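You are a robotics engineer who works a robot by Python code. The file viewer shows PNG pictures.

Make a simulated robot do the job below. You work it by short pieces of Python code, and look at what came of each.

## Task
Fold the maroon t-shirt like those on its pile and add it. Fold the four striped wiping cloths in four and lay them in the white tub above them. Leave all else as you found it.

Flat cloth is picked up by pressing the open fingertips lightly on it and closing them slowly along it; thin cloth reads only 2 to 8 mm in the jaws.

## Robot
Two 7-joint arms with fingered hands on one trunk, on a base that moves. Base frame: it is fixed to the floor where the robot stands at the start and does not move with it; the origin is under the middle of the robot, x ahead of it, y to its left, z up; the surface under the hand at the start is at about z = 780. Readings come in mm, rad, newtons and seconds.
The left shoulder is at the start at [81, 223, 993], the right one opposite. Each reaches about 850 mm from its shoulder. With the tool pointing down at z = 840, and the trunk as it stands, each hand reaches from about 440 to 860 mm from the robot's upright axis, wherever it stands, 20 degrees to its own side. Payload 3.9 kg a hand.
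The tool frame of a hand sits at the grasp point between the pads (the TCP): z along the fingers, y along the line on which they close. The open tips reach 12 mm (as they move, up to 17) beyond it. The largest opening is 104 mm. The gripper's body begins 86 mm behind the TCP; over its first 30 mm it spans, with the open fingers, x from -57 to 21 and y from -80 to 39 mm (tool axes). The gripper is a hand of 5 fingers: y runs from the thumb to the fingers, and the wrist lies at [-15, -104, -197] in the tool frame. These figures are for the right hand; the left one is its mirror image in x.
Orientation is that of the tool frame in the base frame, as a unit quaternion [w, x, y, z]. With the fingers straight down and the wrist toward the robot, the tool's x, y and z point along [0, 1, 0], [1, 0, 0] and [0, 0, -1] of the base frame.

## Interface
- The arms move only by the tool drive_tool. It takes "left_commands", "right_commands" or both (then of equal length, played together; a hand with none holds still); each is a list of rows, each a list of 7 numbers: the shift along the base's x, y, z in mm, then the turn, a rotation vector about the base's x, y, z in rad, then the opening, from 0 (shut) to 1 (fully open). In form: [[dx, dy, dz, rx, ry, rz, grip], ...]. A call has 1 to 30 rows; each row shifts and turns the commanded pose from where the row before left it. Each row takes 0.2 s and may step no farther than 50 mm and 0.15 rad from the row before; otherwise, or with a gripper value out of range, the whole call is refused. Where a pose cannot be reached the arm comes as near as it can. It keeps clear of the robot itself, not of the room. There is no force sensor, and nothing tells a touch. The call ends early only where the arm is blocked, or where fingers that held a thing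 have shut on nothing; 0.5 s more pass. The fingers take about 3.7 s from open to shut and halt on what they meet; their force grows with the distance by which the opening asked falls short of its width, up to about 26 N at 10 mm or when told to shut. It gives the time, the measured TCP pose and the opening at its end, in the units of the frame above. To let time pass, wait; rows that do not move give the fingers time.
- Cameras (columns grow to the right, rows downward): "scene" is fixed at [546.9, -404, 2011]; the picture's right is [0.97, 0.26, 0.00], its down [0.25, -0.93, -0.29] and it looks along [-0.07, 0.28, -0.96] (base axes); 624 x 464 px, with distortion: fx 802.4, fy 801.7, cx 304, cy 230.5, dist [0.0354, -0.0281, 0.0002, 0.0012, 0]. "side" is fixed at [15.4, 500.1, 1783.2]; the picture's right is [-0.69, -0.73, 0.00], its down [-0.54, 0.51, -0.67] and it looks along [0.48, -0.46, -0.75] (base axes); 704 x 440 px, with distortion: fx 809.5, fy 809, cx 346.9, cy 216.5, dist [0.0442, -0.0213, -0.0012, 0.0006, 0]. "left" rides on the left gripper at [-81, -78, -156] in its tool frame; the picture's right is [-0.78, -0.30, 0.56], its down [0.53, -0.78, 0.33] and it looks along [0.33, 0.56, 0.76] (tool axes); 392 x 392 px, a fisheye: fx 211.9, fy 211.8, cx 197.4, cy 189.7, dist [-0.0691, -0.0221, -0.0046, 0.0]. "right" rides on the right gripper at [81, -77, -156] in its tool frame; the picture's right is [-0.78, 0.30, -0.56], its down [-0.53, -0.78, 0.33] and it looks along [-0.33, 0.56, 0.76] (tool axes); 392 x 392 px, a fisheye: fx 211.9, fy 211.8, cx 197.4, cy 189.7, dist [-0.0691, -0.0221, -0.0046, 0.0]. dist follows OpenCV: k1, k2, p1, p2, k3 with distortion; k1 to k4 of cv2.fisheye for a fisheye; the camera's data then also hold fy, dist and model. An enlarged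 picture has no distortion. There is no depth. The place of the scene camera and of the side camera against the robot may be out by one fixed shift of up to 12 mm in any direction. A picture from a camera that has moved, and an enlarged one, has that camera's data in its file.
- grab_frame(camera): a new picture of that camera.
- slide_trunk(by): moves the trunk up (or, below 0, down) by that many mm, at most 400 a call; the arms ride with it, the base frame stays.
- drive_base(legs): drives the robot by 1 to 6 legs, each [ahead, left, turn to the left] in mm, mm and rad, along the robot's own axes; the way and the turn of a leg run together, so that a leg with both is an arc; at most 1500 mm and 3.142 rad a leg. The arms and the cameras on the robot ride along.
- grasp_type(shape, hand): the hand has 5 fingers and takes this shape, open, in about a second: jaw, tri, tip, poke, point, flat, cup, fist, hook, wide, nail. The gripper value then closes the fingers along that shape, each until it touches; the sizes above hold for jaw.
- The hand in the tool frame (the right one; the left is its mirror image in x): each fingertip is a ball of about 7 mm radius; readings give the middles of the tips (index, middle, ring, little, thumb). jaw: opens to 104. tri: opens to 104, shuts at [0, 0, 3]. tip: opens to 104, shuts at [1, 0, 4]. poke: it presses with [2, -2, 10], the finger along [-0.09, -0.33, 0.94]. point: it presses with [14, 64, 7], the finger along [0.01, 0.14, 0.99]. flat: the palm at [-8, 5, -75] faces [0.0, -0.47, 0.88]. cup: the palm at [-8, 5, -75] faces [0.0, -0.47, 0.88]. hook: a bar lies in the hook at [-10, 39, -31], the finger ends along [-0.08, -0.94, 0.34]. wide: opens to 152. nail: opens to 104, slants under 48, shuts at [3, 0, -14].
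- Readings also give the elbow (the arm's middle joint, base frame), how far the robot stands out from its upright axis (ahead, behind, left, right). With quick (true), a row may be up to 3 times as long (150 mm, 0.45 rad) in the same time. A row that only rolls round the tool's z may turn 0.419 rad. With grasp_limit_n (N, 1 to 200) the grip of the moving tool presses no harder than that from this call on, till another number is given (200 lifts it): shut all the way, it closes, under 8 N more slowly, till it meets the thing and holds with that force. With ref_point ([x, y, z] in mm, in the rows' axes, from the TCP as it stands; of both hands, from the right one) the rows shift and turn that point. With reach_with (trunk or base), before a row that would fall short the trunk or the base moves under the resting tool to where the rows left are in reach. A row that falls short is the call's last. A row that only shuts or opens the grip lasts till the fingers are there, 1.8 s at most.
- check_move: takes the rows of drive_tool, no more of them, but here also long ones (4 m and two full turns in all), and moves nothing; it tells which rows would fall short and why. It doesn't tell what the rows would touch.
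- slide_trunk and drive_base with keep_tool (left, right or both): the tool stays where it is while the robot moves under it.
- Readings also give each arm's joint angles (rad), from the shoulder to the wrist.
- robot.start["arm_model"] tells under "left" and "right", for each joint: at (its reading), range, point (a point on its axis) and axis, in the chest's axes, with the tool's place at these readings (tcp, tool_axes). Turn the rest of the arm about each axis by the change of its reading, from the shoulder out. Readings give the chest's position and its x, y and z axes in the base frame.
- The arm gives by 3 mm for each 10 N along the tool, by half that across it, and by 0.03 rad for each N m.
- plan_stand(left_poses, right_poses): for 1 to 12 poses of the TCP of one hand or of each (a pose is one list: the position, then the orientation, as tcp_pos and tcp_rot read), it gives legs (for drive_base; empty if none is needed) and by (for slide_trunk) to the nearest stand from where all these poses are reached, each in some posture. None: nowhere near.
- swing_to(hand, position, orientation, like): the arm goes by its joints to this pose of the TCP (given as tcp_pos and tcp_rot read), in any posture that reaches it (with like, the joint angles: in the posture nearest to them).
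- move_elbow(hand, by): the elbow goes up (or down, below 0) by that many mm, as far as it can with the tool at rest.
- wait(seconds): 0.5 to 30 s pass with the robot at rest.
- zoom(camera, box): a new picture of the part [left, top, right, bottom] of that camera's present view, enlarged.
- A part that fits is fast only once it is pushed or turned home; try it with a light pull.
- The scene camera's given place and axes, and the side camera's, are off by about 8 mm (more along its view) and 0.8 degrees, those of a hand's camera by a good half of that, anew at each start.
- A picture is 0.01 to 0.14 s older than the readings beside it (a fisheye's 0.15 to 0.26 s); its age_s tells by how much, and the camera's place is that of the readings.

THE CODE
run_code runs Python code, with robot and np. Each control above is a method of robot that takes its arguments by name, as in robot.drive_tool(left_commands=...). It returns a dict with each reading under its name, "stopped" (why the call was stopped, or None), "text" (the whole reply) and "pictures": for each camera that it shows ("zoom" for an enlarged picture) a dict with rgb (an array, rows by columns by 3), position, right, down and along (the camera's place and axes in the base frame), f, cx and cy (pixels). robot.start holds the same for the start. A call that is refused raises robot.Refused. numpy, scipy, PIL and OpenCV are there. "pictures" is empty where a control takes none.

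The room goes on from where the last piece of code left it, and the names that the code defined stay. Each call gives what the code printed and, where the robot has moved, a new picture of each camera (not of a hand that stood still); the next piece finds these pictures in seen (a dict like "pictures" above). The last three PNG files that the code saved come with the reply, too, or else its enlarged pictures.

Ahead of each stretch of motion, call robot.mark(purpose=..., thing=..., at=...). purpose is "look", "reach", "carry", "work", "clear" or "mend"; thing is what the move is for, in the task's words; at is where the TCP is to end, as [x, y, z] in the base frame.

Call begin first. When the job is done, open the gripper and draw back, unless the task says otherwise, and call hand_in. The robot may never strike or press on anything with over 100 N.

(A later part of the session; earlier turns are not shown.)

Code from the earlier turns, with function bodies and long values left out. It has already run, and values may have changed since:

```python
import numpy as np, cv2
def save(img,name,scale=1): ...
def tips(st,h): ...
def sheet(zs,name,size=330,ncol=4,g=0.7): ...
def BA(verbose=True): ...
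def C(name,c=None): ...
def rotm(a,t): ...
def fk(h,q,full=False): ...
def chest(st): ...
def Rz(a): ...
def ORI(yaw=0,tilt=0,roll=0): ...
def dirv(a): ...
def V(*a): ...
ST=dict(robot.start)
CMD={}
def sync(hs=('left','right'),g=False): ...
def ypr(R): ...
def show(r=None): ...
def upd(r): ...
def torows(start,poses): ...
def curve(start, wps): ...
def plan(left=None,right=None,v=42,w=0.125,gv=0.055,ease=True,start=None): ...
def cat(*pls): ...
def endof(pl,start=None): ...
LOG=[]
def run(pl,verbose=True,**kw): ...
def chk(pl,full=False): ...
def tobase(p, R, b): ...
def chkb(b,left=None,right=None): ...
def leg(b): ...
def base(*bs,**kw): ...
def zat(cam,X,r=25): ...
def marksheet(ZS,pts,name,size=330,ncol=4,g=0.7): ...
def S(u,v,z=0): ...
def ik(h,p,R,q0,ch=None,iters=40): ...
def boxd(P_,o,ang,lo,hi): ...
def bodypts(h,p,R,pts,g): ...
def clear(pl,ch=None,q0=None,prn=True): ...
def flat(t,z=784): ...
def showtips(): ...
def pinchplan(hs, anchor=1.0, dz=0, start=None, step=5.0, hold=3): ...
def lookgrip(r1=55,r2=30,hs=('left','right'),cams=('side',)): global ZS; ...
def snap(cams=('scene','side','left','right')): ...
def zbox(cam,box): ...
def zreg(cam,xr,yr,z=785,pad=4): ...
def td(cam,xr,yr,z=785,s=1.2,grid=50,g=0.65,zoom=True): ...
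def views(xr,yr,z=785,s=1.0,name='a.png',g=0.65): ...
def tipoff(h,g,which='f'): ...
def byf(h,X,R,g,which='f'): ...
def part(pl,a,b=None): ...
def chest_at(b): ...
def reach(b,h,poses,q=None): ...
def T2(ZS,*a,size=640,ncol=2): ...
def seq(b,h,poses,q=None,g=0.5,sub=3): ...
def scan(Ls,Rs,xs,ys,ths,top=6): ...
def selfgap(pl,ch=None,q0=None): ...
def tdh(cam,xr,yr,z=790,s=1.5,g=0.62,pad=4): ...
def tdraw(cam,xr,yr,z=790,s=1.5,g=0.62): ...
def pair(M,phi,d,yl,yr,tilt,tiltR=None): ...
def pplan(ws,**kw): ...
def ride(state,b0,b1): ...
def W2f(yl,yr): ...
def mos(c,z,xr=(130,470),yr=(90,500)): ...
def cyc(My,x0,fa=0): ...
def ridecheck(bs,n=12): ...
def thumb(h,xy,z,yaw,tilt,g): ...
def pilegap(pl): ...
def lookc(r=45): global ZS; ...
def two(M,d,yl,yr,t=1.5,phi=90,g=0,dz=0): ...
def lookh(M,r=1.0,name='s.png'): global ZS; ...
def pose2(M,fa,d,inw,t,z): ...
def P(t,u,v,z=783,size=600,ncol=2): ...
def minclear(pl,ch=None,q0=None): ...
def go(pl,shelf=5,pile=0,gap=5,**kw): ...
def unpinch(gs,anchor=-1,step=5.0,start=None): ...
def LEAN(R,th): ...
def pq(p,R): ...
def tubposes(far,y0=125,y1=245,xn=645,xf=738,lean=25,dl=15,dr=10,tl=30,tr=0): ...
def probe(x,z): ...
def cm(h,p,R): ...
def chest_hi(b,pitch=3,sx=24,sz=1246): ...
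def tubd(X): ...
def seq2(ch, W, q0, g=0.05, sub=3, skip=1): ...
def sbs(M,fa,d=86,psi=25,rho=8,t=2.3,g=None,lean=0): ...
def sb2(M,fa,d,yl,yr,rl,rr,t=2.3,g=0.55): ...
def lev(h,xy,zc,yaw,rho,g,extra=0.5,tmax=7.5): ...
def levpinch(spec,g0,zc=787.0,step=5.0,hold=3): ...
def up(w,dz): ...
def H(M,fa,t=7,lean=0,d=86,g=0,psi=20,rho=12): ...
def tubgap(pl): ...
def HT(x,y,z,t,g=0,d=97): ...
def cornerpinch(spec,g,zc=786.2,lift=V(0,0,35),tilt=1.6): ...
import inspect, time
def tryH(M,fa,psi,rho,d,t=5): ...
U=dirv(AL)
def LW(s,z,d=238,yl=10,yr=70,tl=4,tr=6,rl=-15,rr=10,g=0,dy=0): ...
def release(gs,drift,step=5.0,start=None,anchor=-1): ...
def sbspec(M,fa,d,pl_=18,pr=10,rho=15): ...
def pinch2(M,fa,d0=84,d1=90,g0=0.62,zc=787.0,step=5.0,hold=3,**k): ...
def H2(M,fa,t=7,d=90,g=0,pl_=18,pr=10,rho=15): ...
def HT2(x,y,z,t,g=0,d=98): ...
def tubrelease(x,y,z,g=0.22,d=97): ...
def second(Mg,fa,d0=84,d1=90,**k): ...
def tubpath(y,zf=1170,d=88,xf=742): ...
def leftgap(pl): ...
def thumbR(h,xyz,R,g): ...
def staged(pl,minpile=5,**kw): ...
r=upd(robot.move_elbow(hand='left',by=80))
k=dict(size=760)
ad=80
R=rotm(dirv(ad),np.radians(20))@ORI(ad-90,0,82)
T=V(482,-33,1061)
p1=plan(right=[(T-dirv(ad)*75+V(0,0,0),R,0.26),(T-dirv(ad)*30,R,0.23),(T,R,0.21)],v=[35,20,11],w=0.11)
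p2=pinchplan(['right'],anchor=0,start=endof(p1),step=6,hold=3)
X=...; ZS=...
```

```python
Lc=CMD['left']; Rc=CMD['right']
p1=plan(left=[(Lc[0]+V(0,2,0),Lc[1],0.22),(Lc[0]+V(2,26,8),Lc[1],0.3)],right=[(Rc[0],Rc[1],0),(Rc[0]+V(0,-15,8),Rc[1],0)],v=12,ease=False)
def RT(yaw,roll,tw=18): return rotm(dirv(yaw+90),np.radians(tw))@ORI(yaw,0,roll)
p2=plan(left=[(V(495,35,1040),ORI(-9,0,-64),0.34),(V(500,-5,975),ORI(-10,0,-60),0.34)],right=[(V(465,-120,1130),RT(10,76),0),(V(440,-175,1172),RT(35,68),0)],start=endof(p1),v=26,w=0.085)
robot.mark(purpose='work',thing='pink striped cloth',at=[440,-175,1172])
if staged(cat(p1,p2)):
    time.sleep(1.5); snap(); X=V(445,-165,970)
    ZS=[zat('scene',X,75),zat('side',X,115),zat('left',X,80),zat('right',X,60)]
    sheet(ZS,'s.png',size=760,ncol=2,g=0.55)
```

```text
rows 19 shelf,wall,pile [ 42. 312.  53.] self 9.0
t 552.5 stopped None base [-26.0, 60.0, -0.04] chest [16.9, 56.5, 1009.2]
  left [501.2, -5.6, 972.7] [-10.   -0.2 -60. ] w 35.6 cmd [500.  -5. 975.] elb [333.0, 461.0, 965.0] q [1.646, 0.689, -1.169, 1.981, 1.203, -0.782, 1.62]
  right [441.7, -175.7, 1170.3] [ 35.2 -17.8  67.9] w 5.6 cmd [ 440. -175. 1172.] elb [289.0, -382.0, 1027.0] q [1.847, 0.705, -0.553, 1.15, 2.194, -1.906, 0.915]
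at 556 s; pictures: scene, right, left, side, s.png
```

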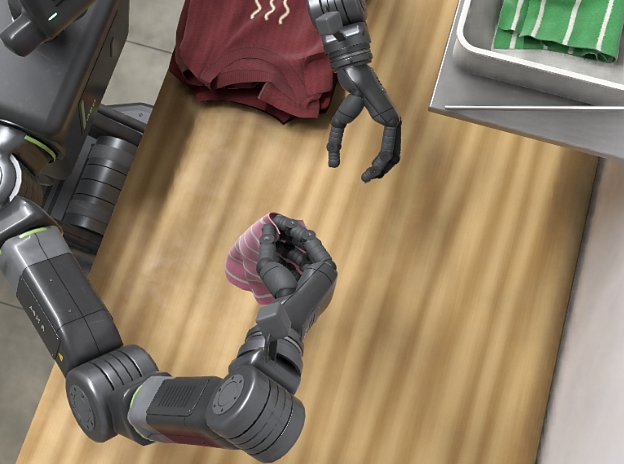

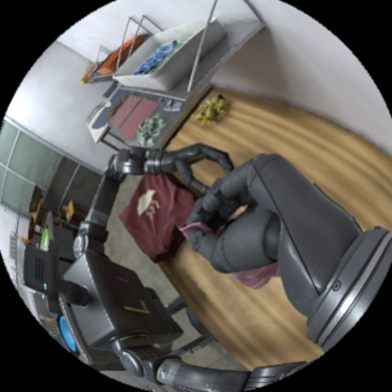

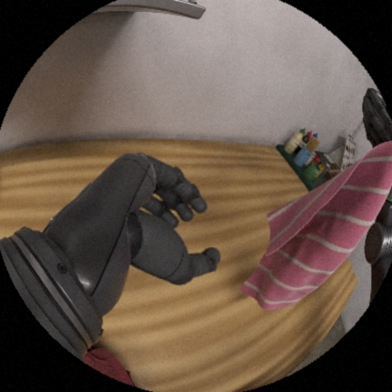

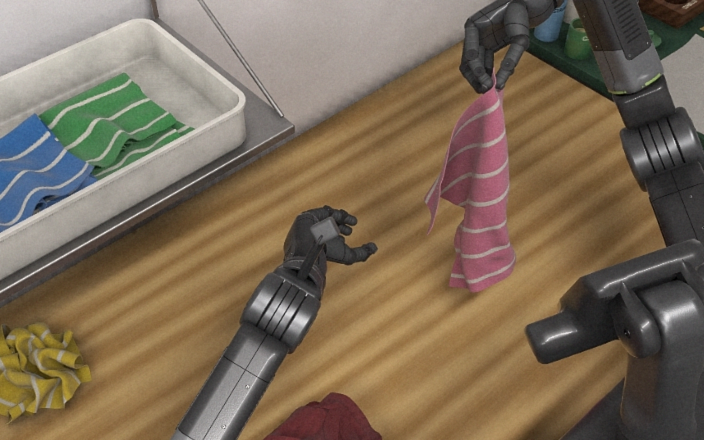

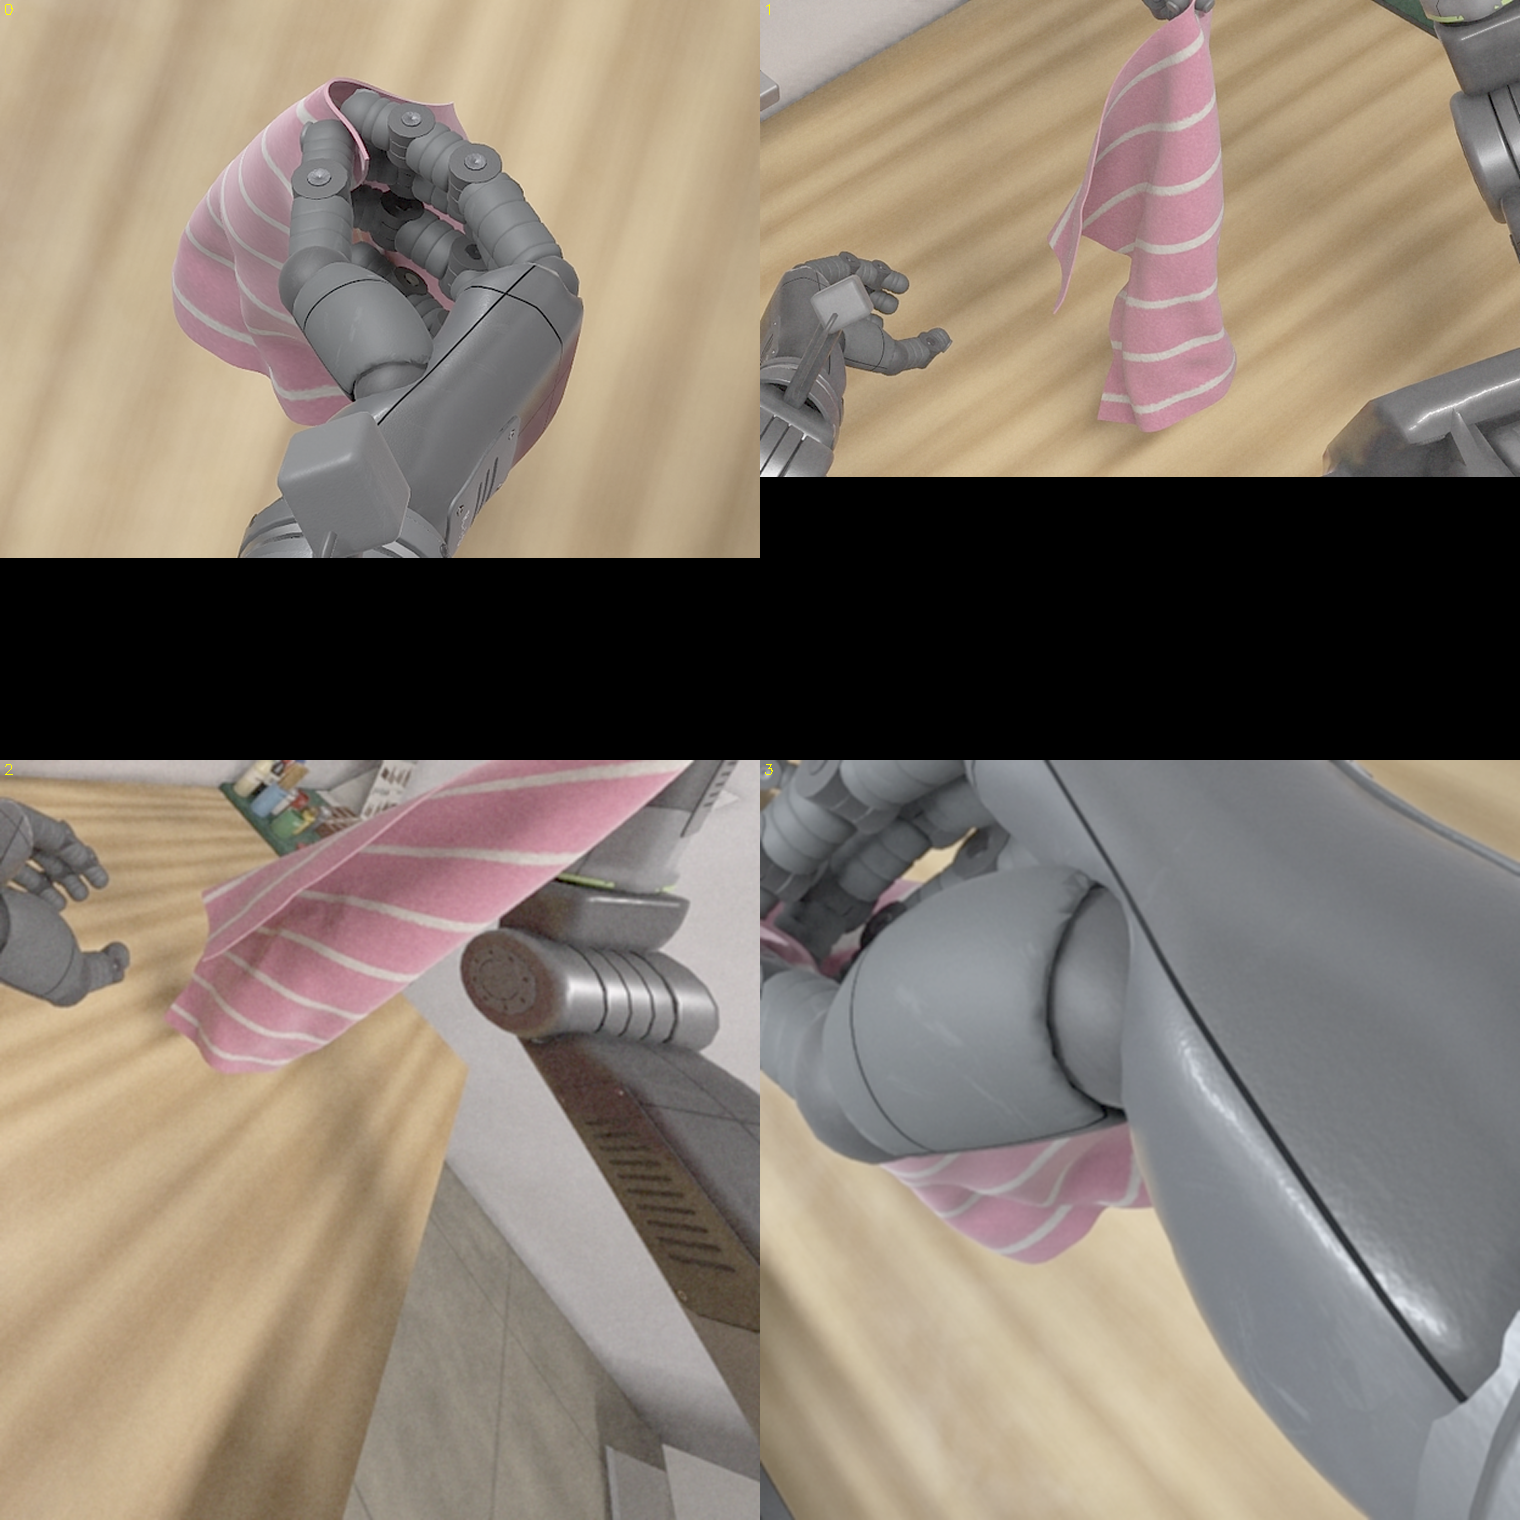

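```python
k=dict(size=760)
X,e_=T2(ZS,(0,454,103),(1,1056,313),(2,204,960),**k); print(X,e_)
snap(); X2=X+V(0,-10,15)
ZS=[zat('scene',X2,36),zat('side',X2,42),zat('left',X2,28)]
sheet(ZS,'s.png',size=640,ncol=3,g=0.55)
```

```text
[451.9 -87.5 950.3] [0.9, 1.8, 1.1]
at 556 s; pictures: s.png
```

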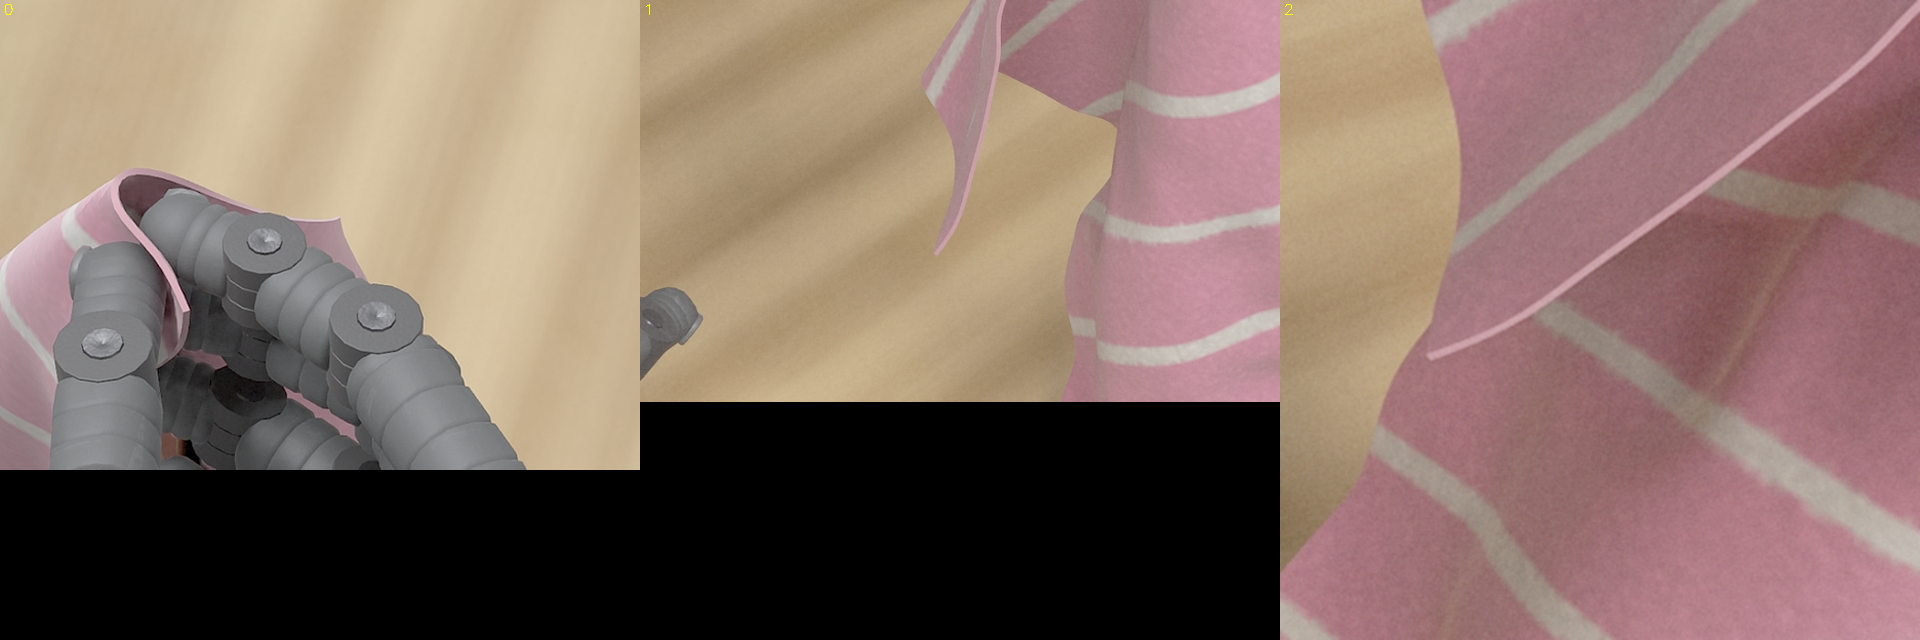

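```python
k=dict(size=640,ncol=3)
print('C3',T2(ZS,(0,340,218),(1,935,253),(2,1428,357),**k))
print('s1 end',T2(ZS,(1,955,185),(2,1455,245),**k),T2(ZS,(0,352,255),(2,1455,245),**k))
print('s2 end',T2(ZS,(1,928,92),(2,1433,35),**k))
print('edge up',T2(ZS,(1,960,212),(2,1540,305),**k),T2(ZS,(1,997,65),(2,1865,58),**k))
```

```text
C3 (array([452.7, -87.5, 949.2]), [0.2, 0.8, 0.8])
s1 end (array([ 466.4, -112.8,  944.8]), [2.6, 2.6]) (array([460.5, -96.3, 956.3]), [2.9, 2.9])
s2 end (array([ 496.5, -134.4,  946.7]), [1.8, 1.8])
edge up (array([451.4, -96.1, 962.1]), [0.0, 0.0]) (array([ 455.2, -109.1, 1012. ]), [1.0, 1.0])
at 556 s; pictures: none, as the robot has not moved
```

```python
ad=-66; RL=ORI(ad+90,0,-62); T=V(456,-104,964)
p1=plan(left=[(T-dirv(ad)*45+V(0,0,4),RL,0.3),(T,RL,0.26)],v=[24,12],w=0.1)
p2=pinchplan(['left'],anchor=0,start=endof(p1),step=6,hold=3)
robot.mark(purpose='reach',thing='pink striped cloth',at=[float(x) for x in T])
if go(cat(p1,p2)):
    snap(); ZS=[zat('side',T,36),zat('left',T,45)]
    sheet(ZS,'s.png',size=640,ncol=2,g=0.55)
```

```text
rows 19 shelf,wall,pile [ 98. 326.  45.] self 142.0
t 561.7 stopped None base [-26.0, 60.0, -0.04] chest [16.8, 55.5, 1008.9]
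  left [457.0, -105.1, 961.6] [ 23.8  -0.1 -61.8] w 2.8 cmd [ 456. -104.  964.] elb [388.0, 293.0, 960.0] q [1.672, 0.147, -1.307, 2.119, 0.384, -1.655, 2.566]
  right [441.4, -176.3, 1170.1] [ 35.2 -17.8  68.1] w 5.6 cmd [ 440. -175. 1172.] elb [290.0, -382.0, 1026.0] q [1.847, 0.705, -0.552, 1.152, 2.194, -1.906, 0.916]
at 564 s; pictures: scene, left, side, s.png
```

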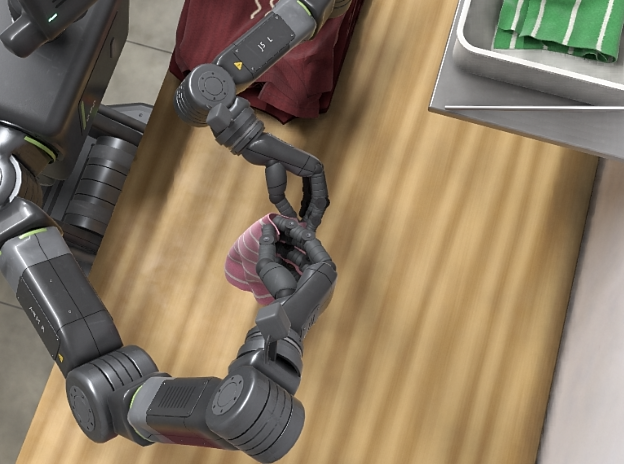

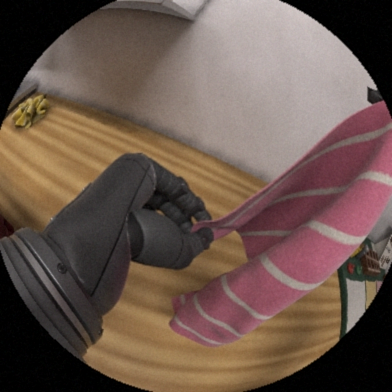

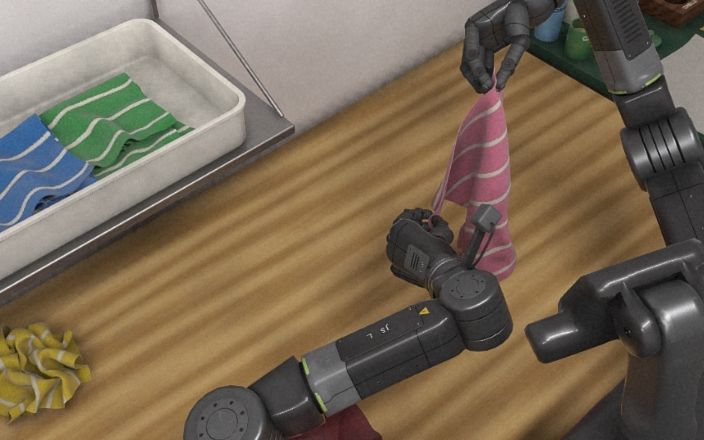

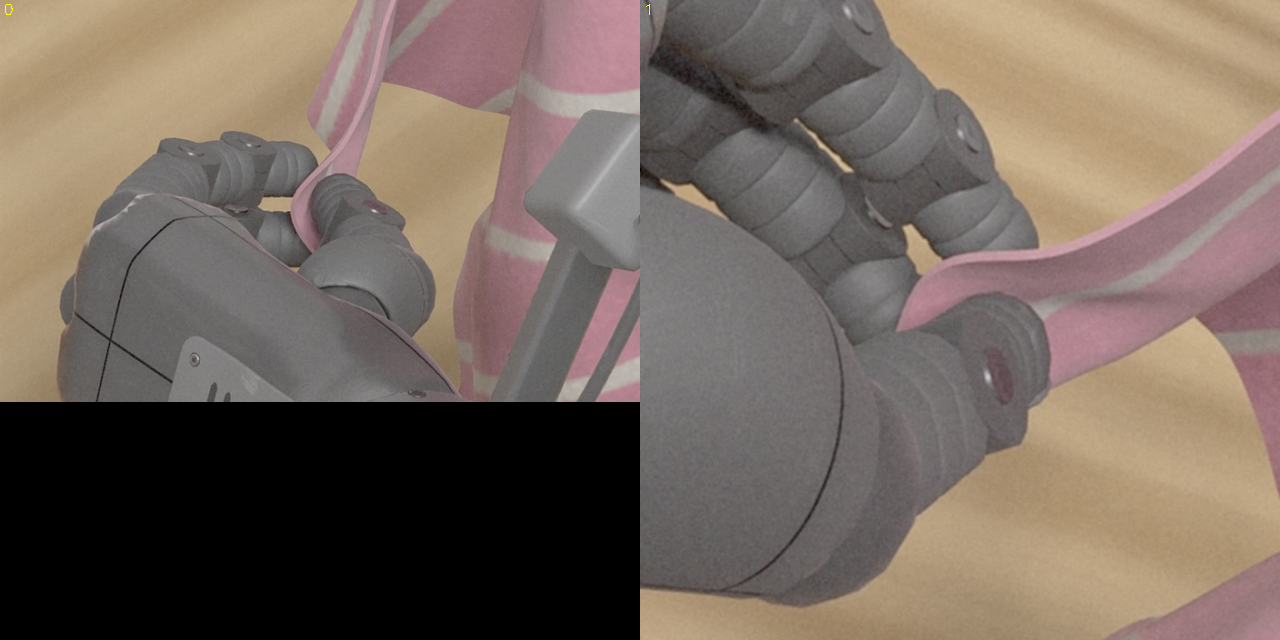

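```python
M0=V(396,-224,0)
w1=((V(420,-85,1025),ORI(15,2,-42),0),(V(445,-255,1148),ORI(28,-6,52),0))
w2=LW(0,1090,d=243,yl=14,yr=22,tl=4,tr=4,rl=-18,rr=38)
pl=pplan([w1,w2],v=32,w=0.1)
print([round(float(np.linalg.norm(a[0]-b_[0]))) for a,b_ in zip(pl['left'],pl['right'])])
def layN(d): return [LW(17,1025,yl=14,yr=20,tr=4,rl=-18,rr=36,d=d),LW(145,908,yl=16,yr=16,tr=5,rr=30,d=d),LW(232,858,yl=18,yr=14,tl=6,tr=7,rr=26,d=d),LW(275,846,yl=18,yr=14,tl=8,tr=9,rr=25,d=d)]
lay=pplan(layN(243),v=30,start=endof(pl))
t=chk(cat(pl,lay)); print(t[:150])
if t.startswith('every'):
    robot.mark(purpose='work',thing='pink striped cloth',at=[float(x) for x in w2[0][0].round()])
    if go(pl):
        snap(); print(np.linalg.norm(V(*ST['left_tcp_pos'])-ST['right_tcp_pos']))
        ZS=[zat('left',M0+V(20,-30,1000),85),zat('right',M0+V(-20,30,1000),85)]
        sheet(ZS,'s.png',size=640,ncol=2,g=0.55)
```

```text
[217, 213, 210, 210, 212, 215, 220, 226, 237, 243]
every row is in reach
left fingertips at the last pose, as now bent (base frame): [[586.0, 15.0, 844.0], [576.0, 29.0, 838.0], [570.0, 44.0, 837.0], [
rows 10 shelf,wall,pile [145. 316.  57.] self 146.0
t 566.6 stopped None base [-26.0, 60.0, -0.04] chest [15.8, 54.7, 1009.4]
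  left [336.5, -119.7, 1087.7] [ 14.1   3.9 -17.9] w 1.6 cmd [ 335.2 -118.8 1090. ] elb [272.0, 222.0, 1247.0] q [2.658, -0.084, -1.391, 1.634, 1.651, -1.689, 2.138]
  right [458.4, -330.1, 1088.3] [22.2  3.8 38.2] w 5.6 cmd [ 456.8 -329.2 1090. ] elb [196.0, -457.0, 1010.0] q [1.765, 1.079, -0.611, 1.241, 1.984, -1.78, 0.201]
243.16276441922602
at 569 s; pictures: scene, right, left, side, s.png
```

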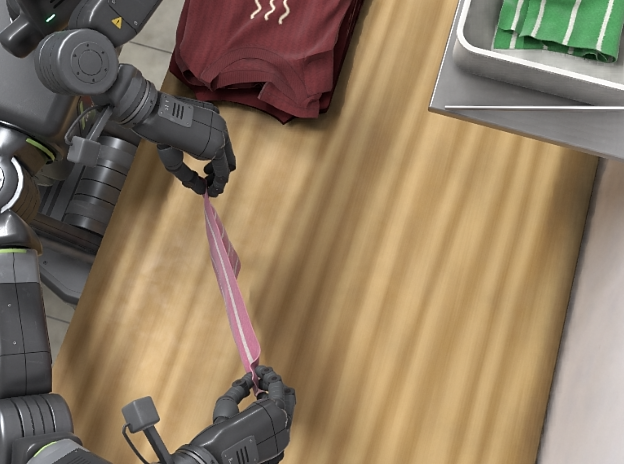

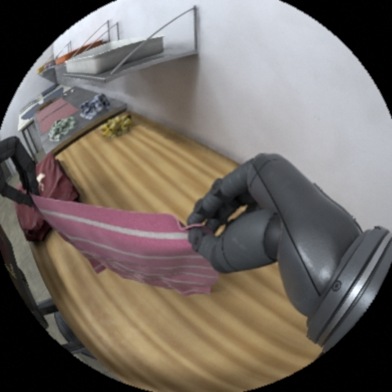

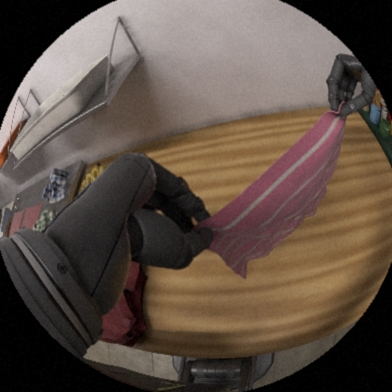

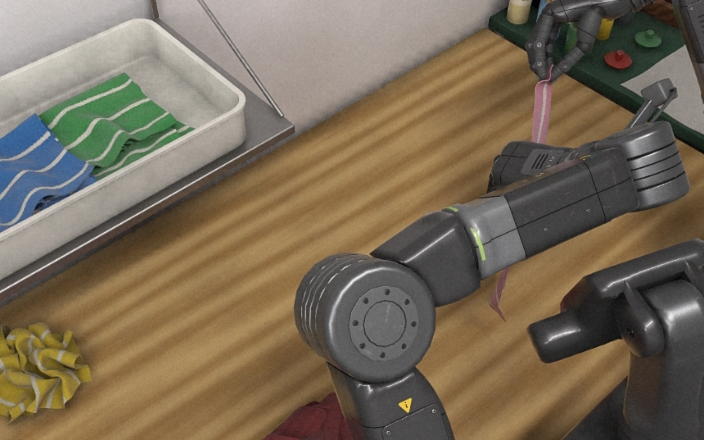

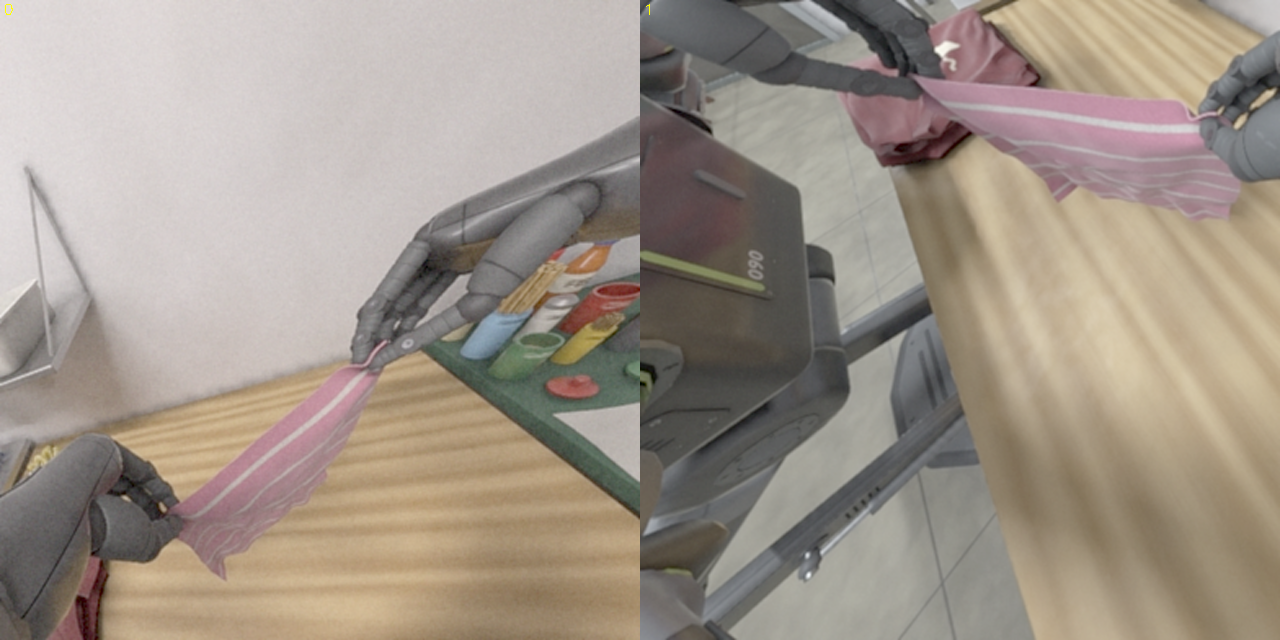

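```python
lay=pplan(layN(245),v=30)
robot.mark(purpose='work',thing='pink striped cloth',at=[float(x) for x in lay['left'][-1][0].round()])
if go(lay):
    snap(); views((330,760),(-380,60),s=1.75); print(np.linalg.norm(V(*ST['left_tcp_pos'])-ST['right_tcp_pos']))
```

```text
rows 14 shelf,wall,pile [118. 120. 107.] self 150.0
t 572.6 stopped None base [-26.0, 60.0, -0.04] chest [17.2, 55.7, 1009.2]
  left [573.8, 18.1, 843.5] [ 18.    8.1 -14.8] w 1.6 cmd [572.9  19.6 846. ] elb [364.0, 318.0, 1124.0] q [2.227, 0.215, -2.012, 1.749, 1.049, -1.222, 2.138]
  right [696.6, -193.9, 843.6] [14.1  9.1 24.9] w 5.3 cmd [ 695.4 -192.6  846. ] elb [300.0, -357.0, 924.0] q [1.482, 0.621, -0.846, 1.031, 1.494, -1.061, 0.007]
244.99765304998337
at 573 s; pictures: scene, right, left, side, a.png
```

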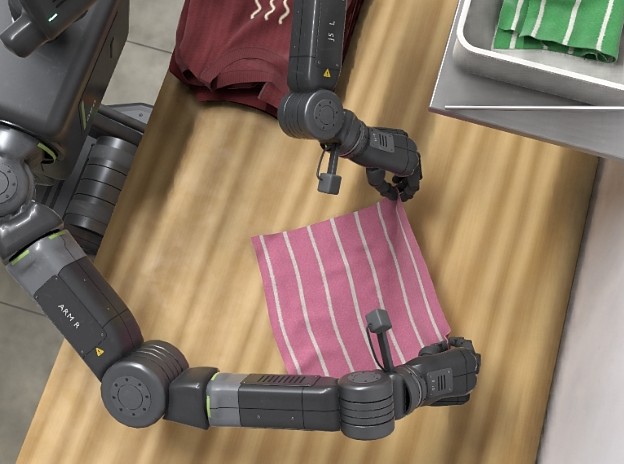

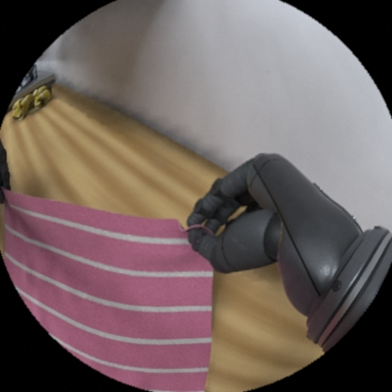

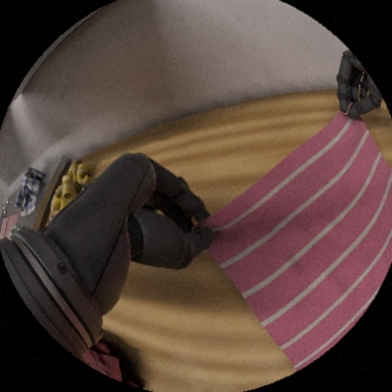

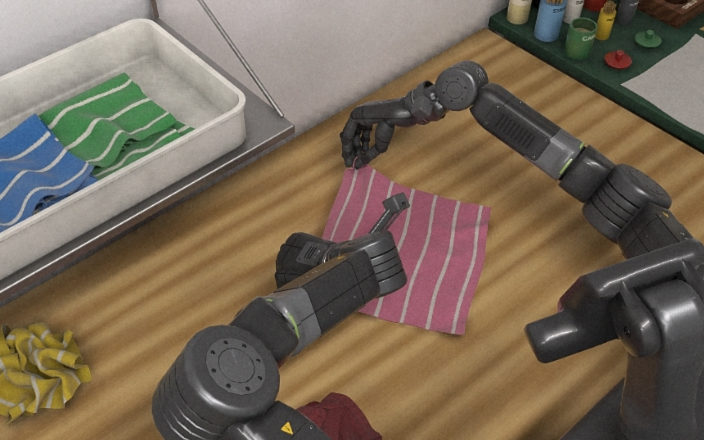

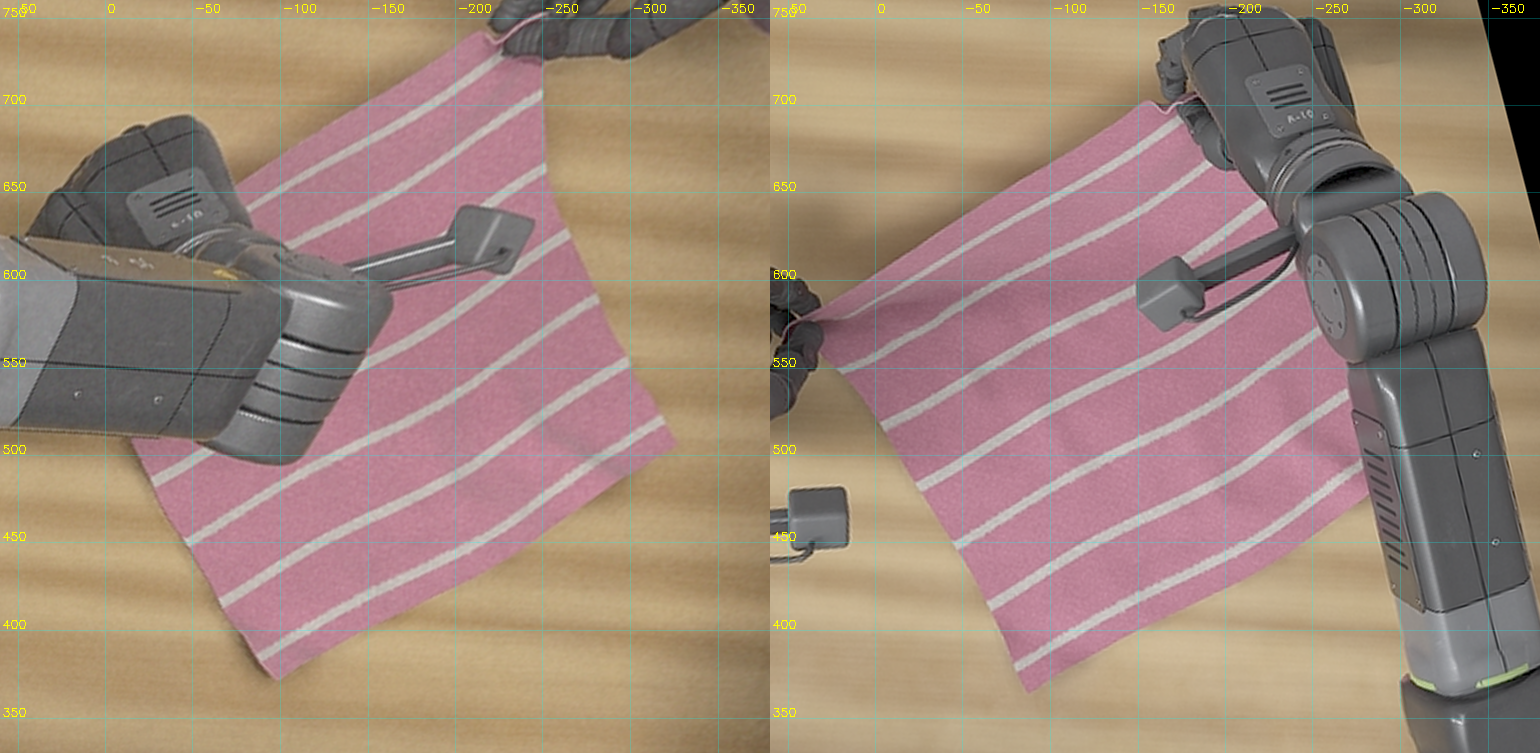

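```python
def foldN(se,dy,d,sf): 
    return [LW(sf+55,872,yl=19,yr=16,tl=10,tr=10,rr=25,d=d,dy=dy*.25),LW(sf+3,880,yl=20,yr=18,tl=12,tr=12,rr=25,d=d,dy=dy*.5),LW(se+62,860,yl=21,yr=22,tl=14,tr=14,rr=24,d=d,dy=dy*.8),LW(se+18,824,yl=22,yr=25,tl=15,tr=16,rr=22,d=d,dy=dy),LW(se,808,yl=22,yr=26,tl=15,tr=16,rr=22,d=d,dy=dy)]
fo=pplan(foldN(64,-7,245,180),v=22)
robot.mark(purpose='work',thing='pink striped cloth',at=[float(x) for x in fo['left'][-1][0].round()])
if go(fo):
    snap(); views((320,680),(-370,10),s=2.0)
    ZS=[zat(h,V(*ST[h+'_tcp_pos'][:2],790),62) for h in('left','right')]; sheet(ZS,'s.png',size=700,ncol=2,g=0.6)
```

```text
rows 12 shelf,wall,pile [121. 127. 111.] self 123.0
t 575.6 stopped None base [-26.0, 60.0, -0.04] chest [16.0, 54.4, 1008.9]
  left [394.9, -93.6, 805.9] [ 22.1  15.  -15. ] w 1.6 cmd [393.7 -92.  808. ] elb [369.0, 170.0, 1043.0] q [1.962, -0.234, -1.784, 1.885, 0.915, -1.909, 2.557]
  right [517.5, -305.3, 805.5] [26.1 15.9 22.1] w 5.3 cmd [ 516.2 -304.2  808. ] elb [120.0, -475.0, 917.0] q [0.93, 1.222, -0.592, 1.578, 1.993, -0.946, -0.412]
at 576 s; pictures: scene, right, left, side, a.png, s.png
```

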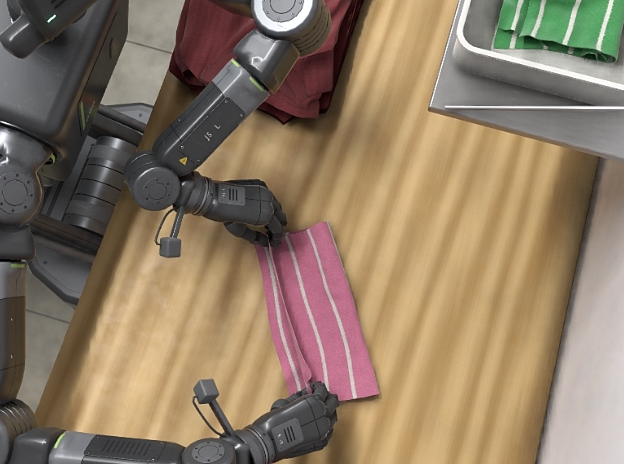

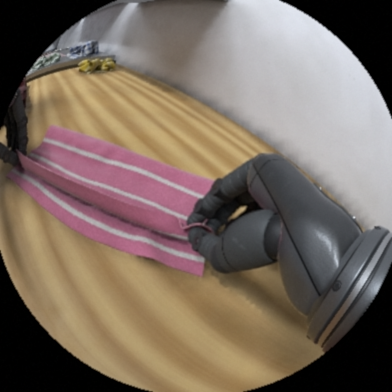

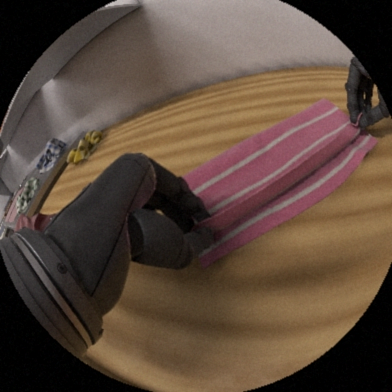

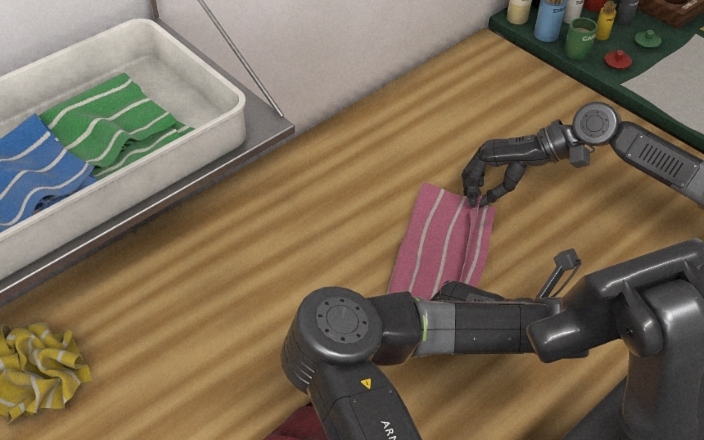

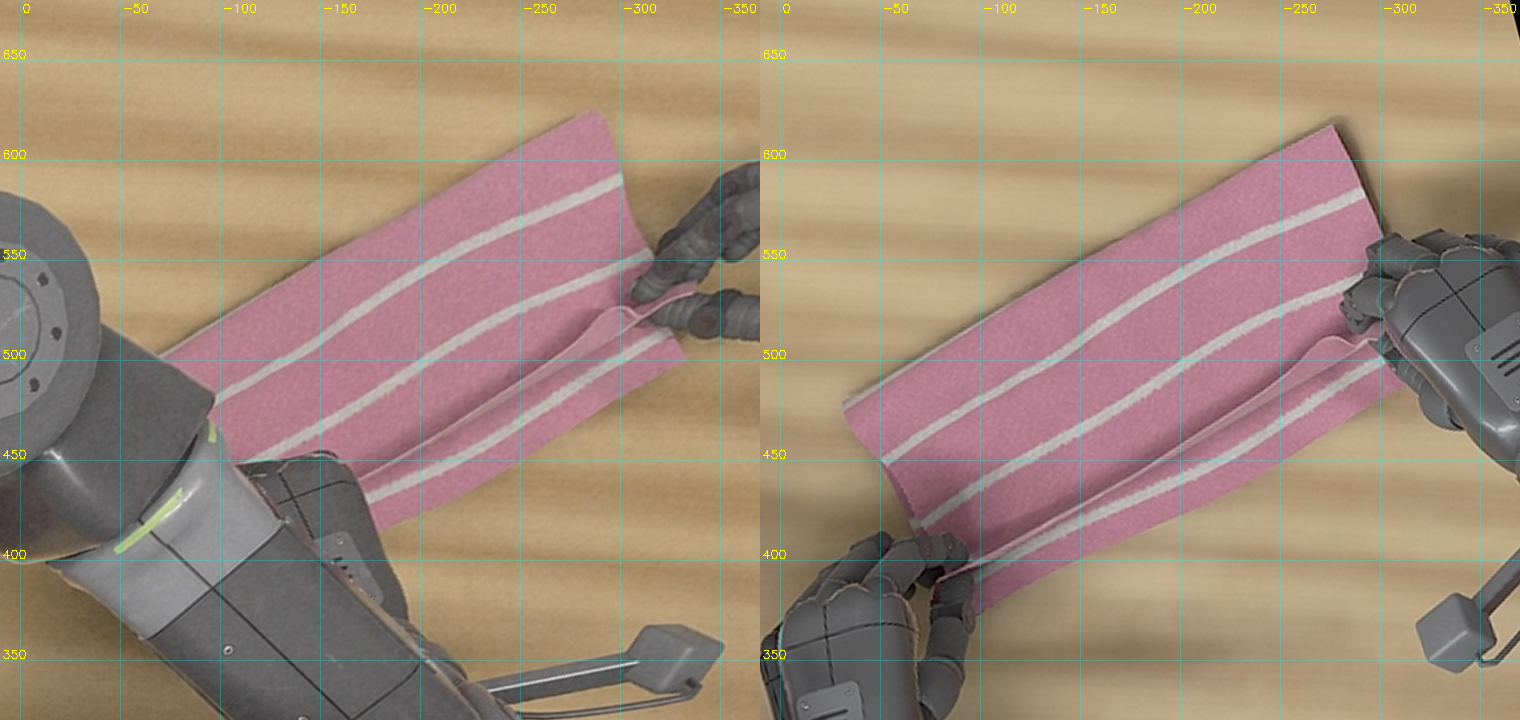

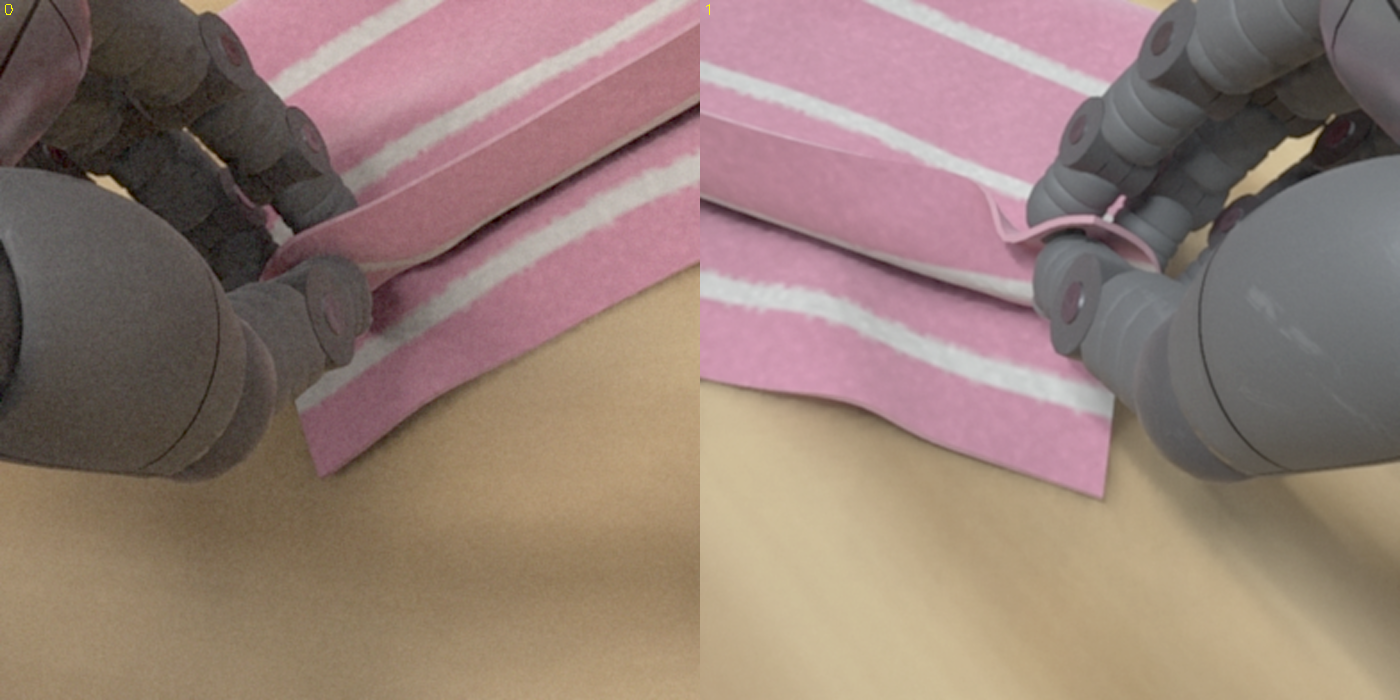

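```python
def relN():
    p1=release({'left':0.28,'right':0.28},{'left':-U*8+V(0,0,-1),'right':-U*8+V(0,0,0)})
    n=len(p1['left']); p1['left']=[(p,ORI(22-4*(i+1)/n,15-6*(i+1)/n,-15),g) for i,(p,R,g) in enumerate(p1['left'])]
    p1['right']=[(p,ORI(26,16-6*(i+1)/n,22),g) for i,(p,R,g) in enumerate(p1['right'])]
    e=endof(p1)
    wa=((e['left'][0]-U*10+V(0,0,22),ORI(10,6,-15),0.34),(e['right'][0]-U*10+V(0,0,22),ORI(18,7,20),0.34))
    wb=((V(440,-80,868),ORI(-18,5,-17),0.48),(V(495,-295,868),ORI(-5,5,16),0.48))
    return cat(p1,pplan([wa,wb],start=e,v=35,w=0.14))
robot.mark(purpose='clear',thing='pink striped cloth',at=[440,-80,868])
if go(relN()):
    snap(); views((320,680),(-370,10),s=2.0)
    save(np.hstack([tdh('left',(340,660),(-360,0),z=786,s=2.1),tdh('right',(340,660),(-360,0),z=786,s=2.1)]),'s.png')
```

```text
rows 12 shelf,wall,pile [150. 290. 109.] self 127.0
t 578.8 stopped None base [-26.0, 60.0, -0.04] chest [15.6, 55.3, 1010.3]
  left [441.7, -80.7, 866.2] [-17.9   5.1 -17.3] w 48.4 cmd [440. -80. 868.] elb [385.0, 328.0, 1033.0] q [1.904, 0.257, -1.534, 1.97, 0.951, -1.262, 1.649]
  right [496.2, -296.2, 865.5] [-4.8  5.1 16. ] w 48.7 cmd [ 495. -295.  868.] elb [110.0, -485.0, 958.0] q [1.143, 1.328, -0.668, 1.99, 1.293, -1.117, 0.73]
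at 579 s; pictures: scene, right, left, side, a.png, s.png
```

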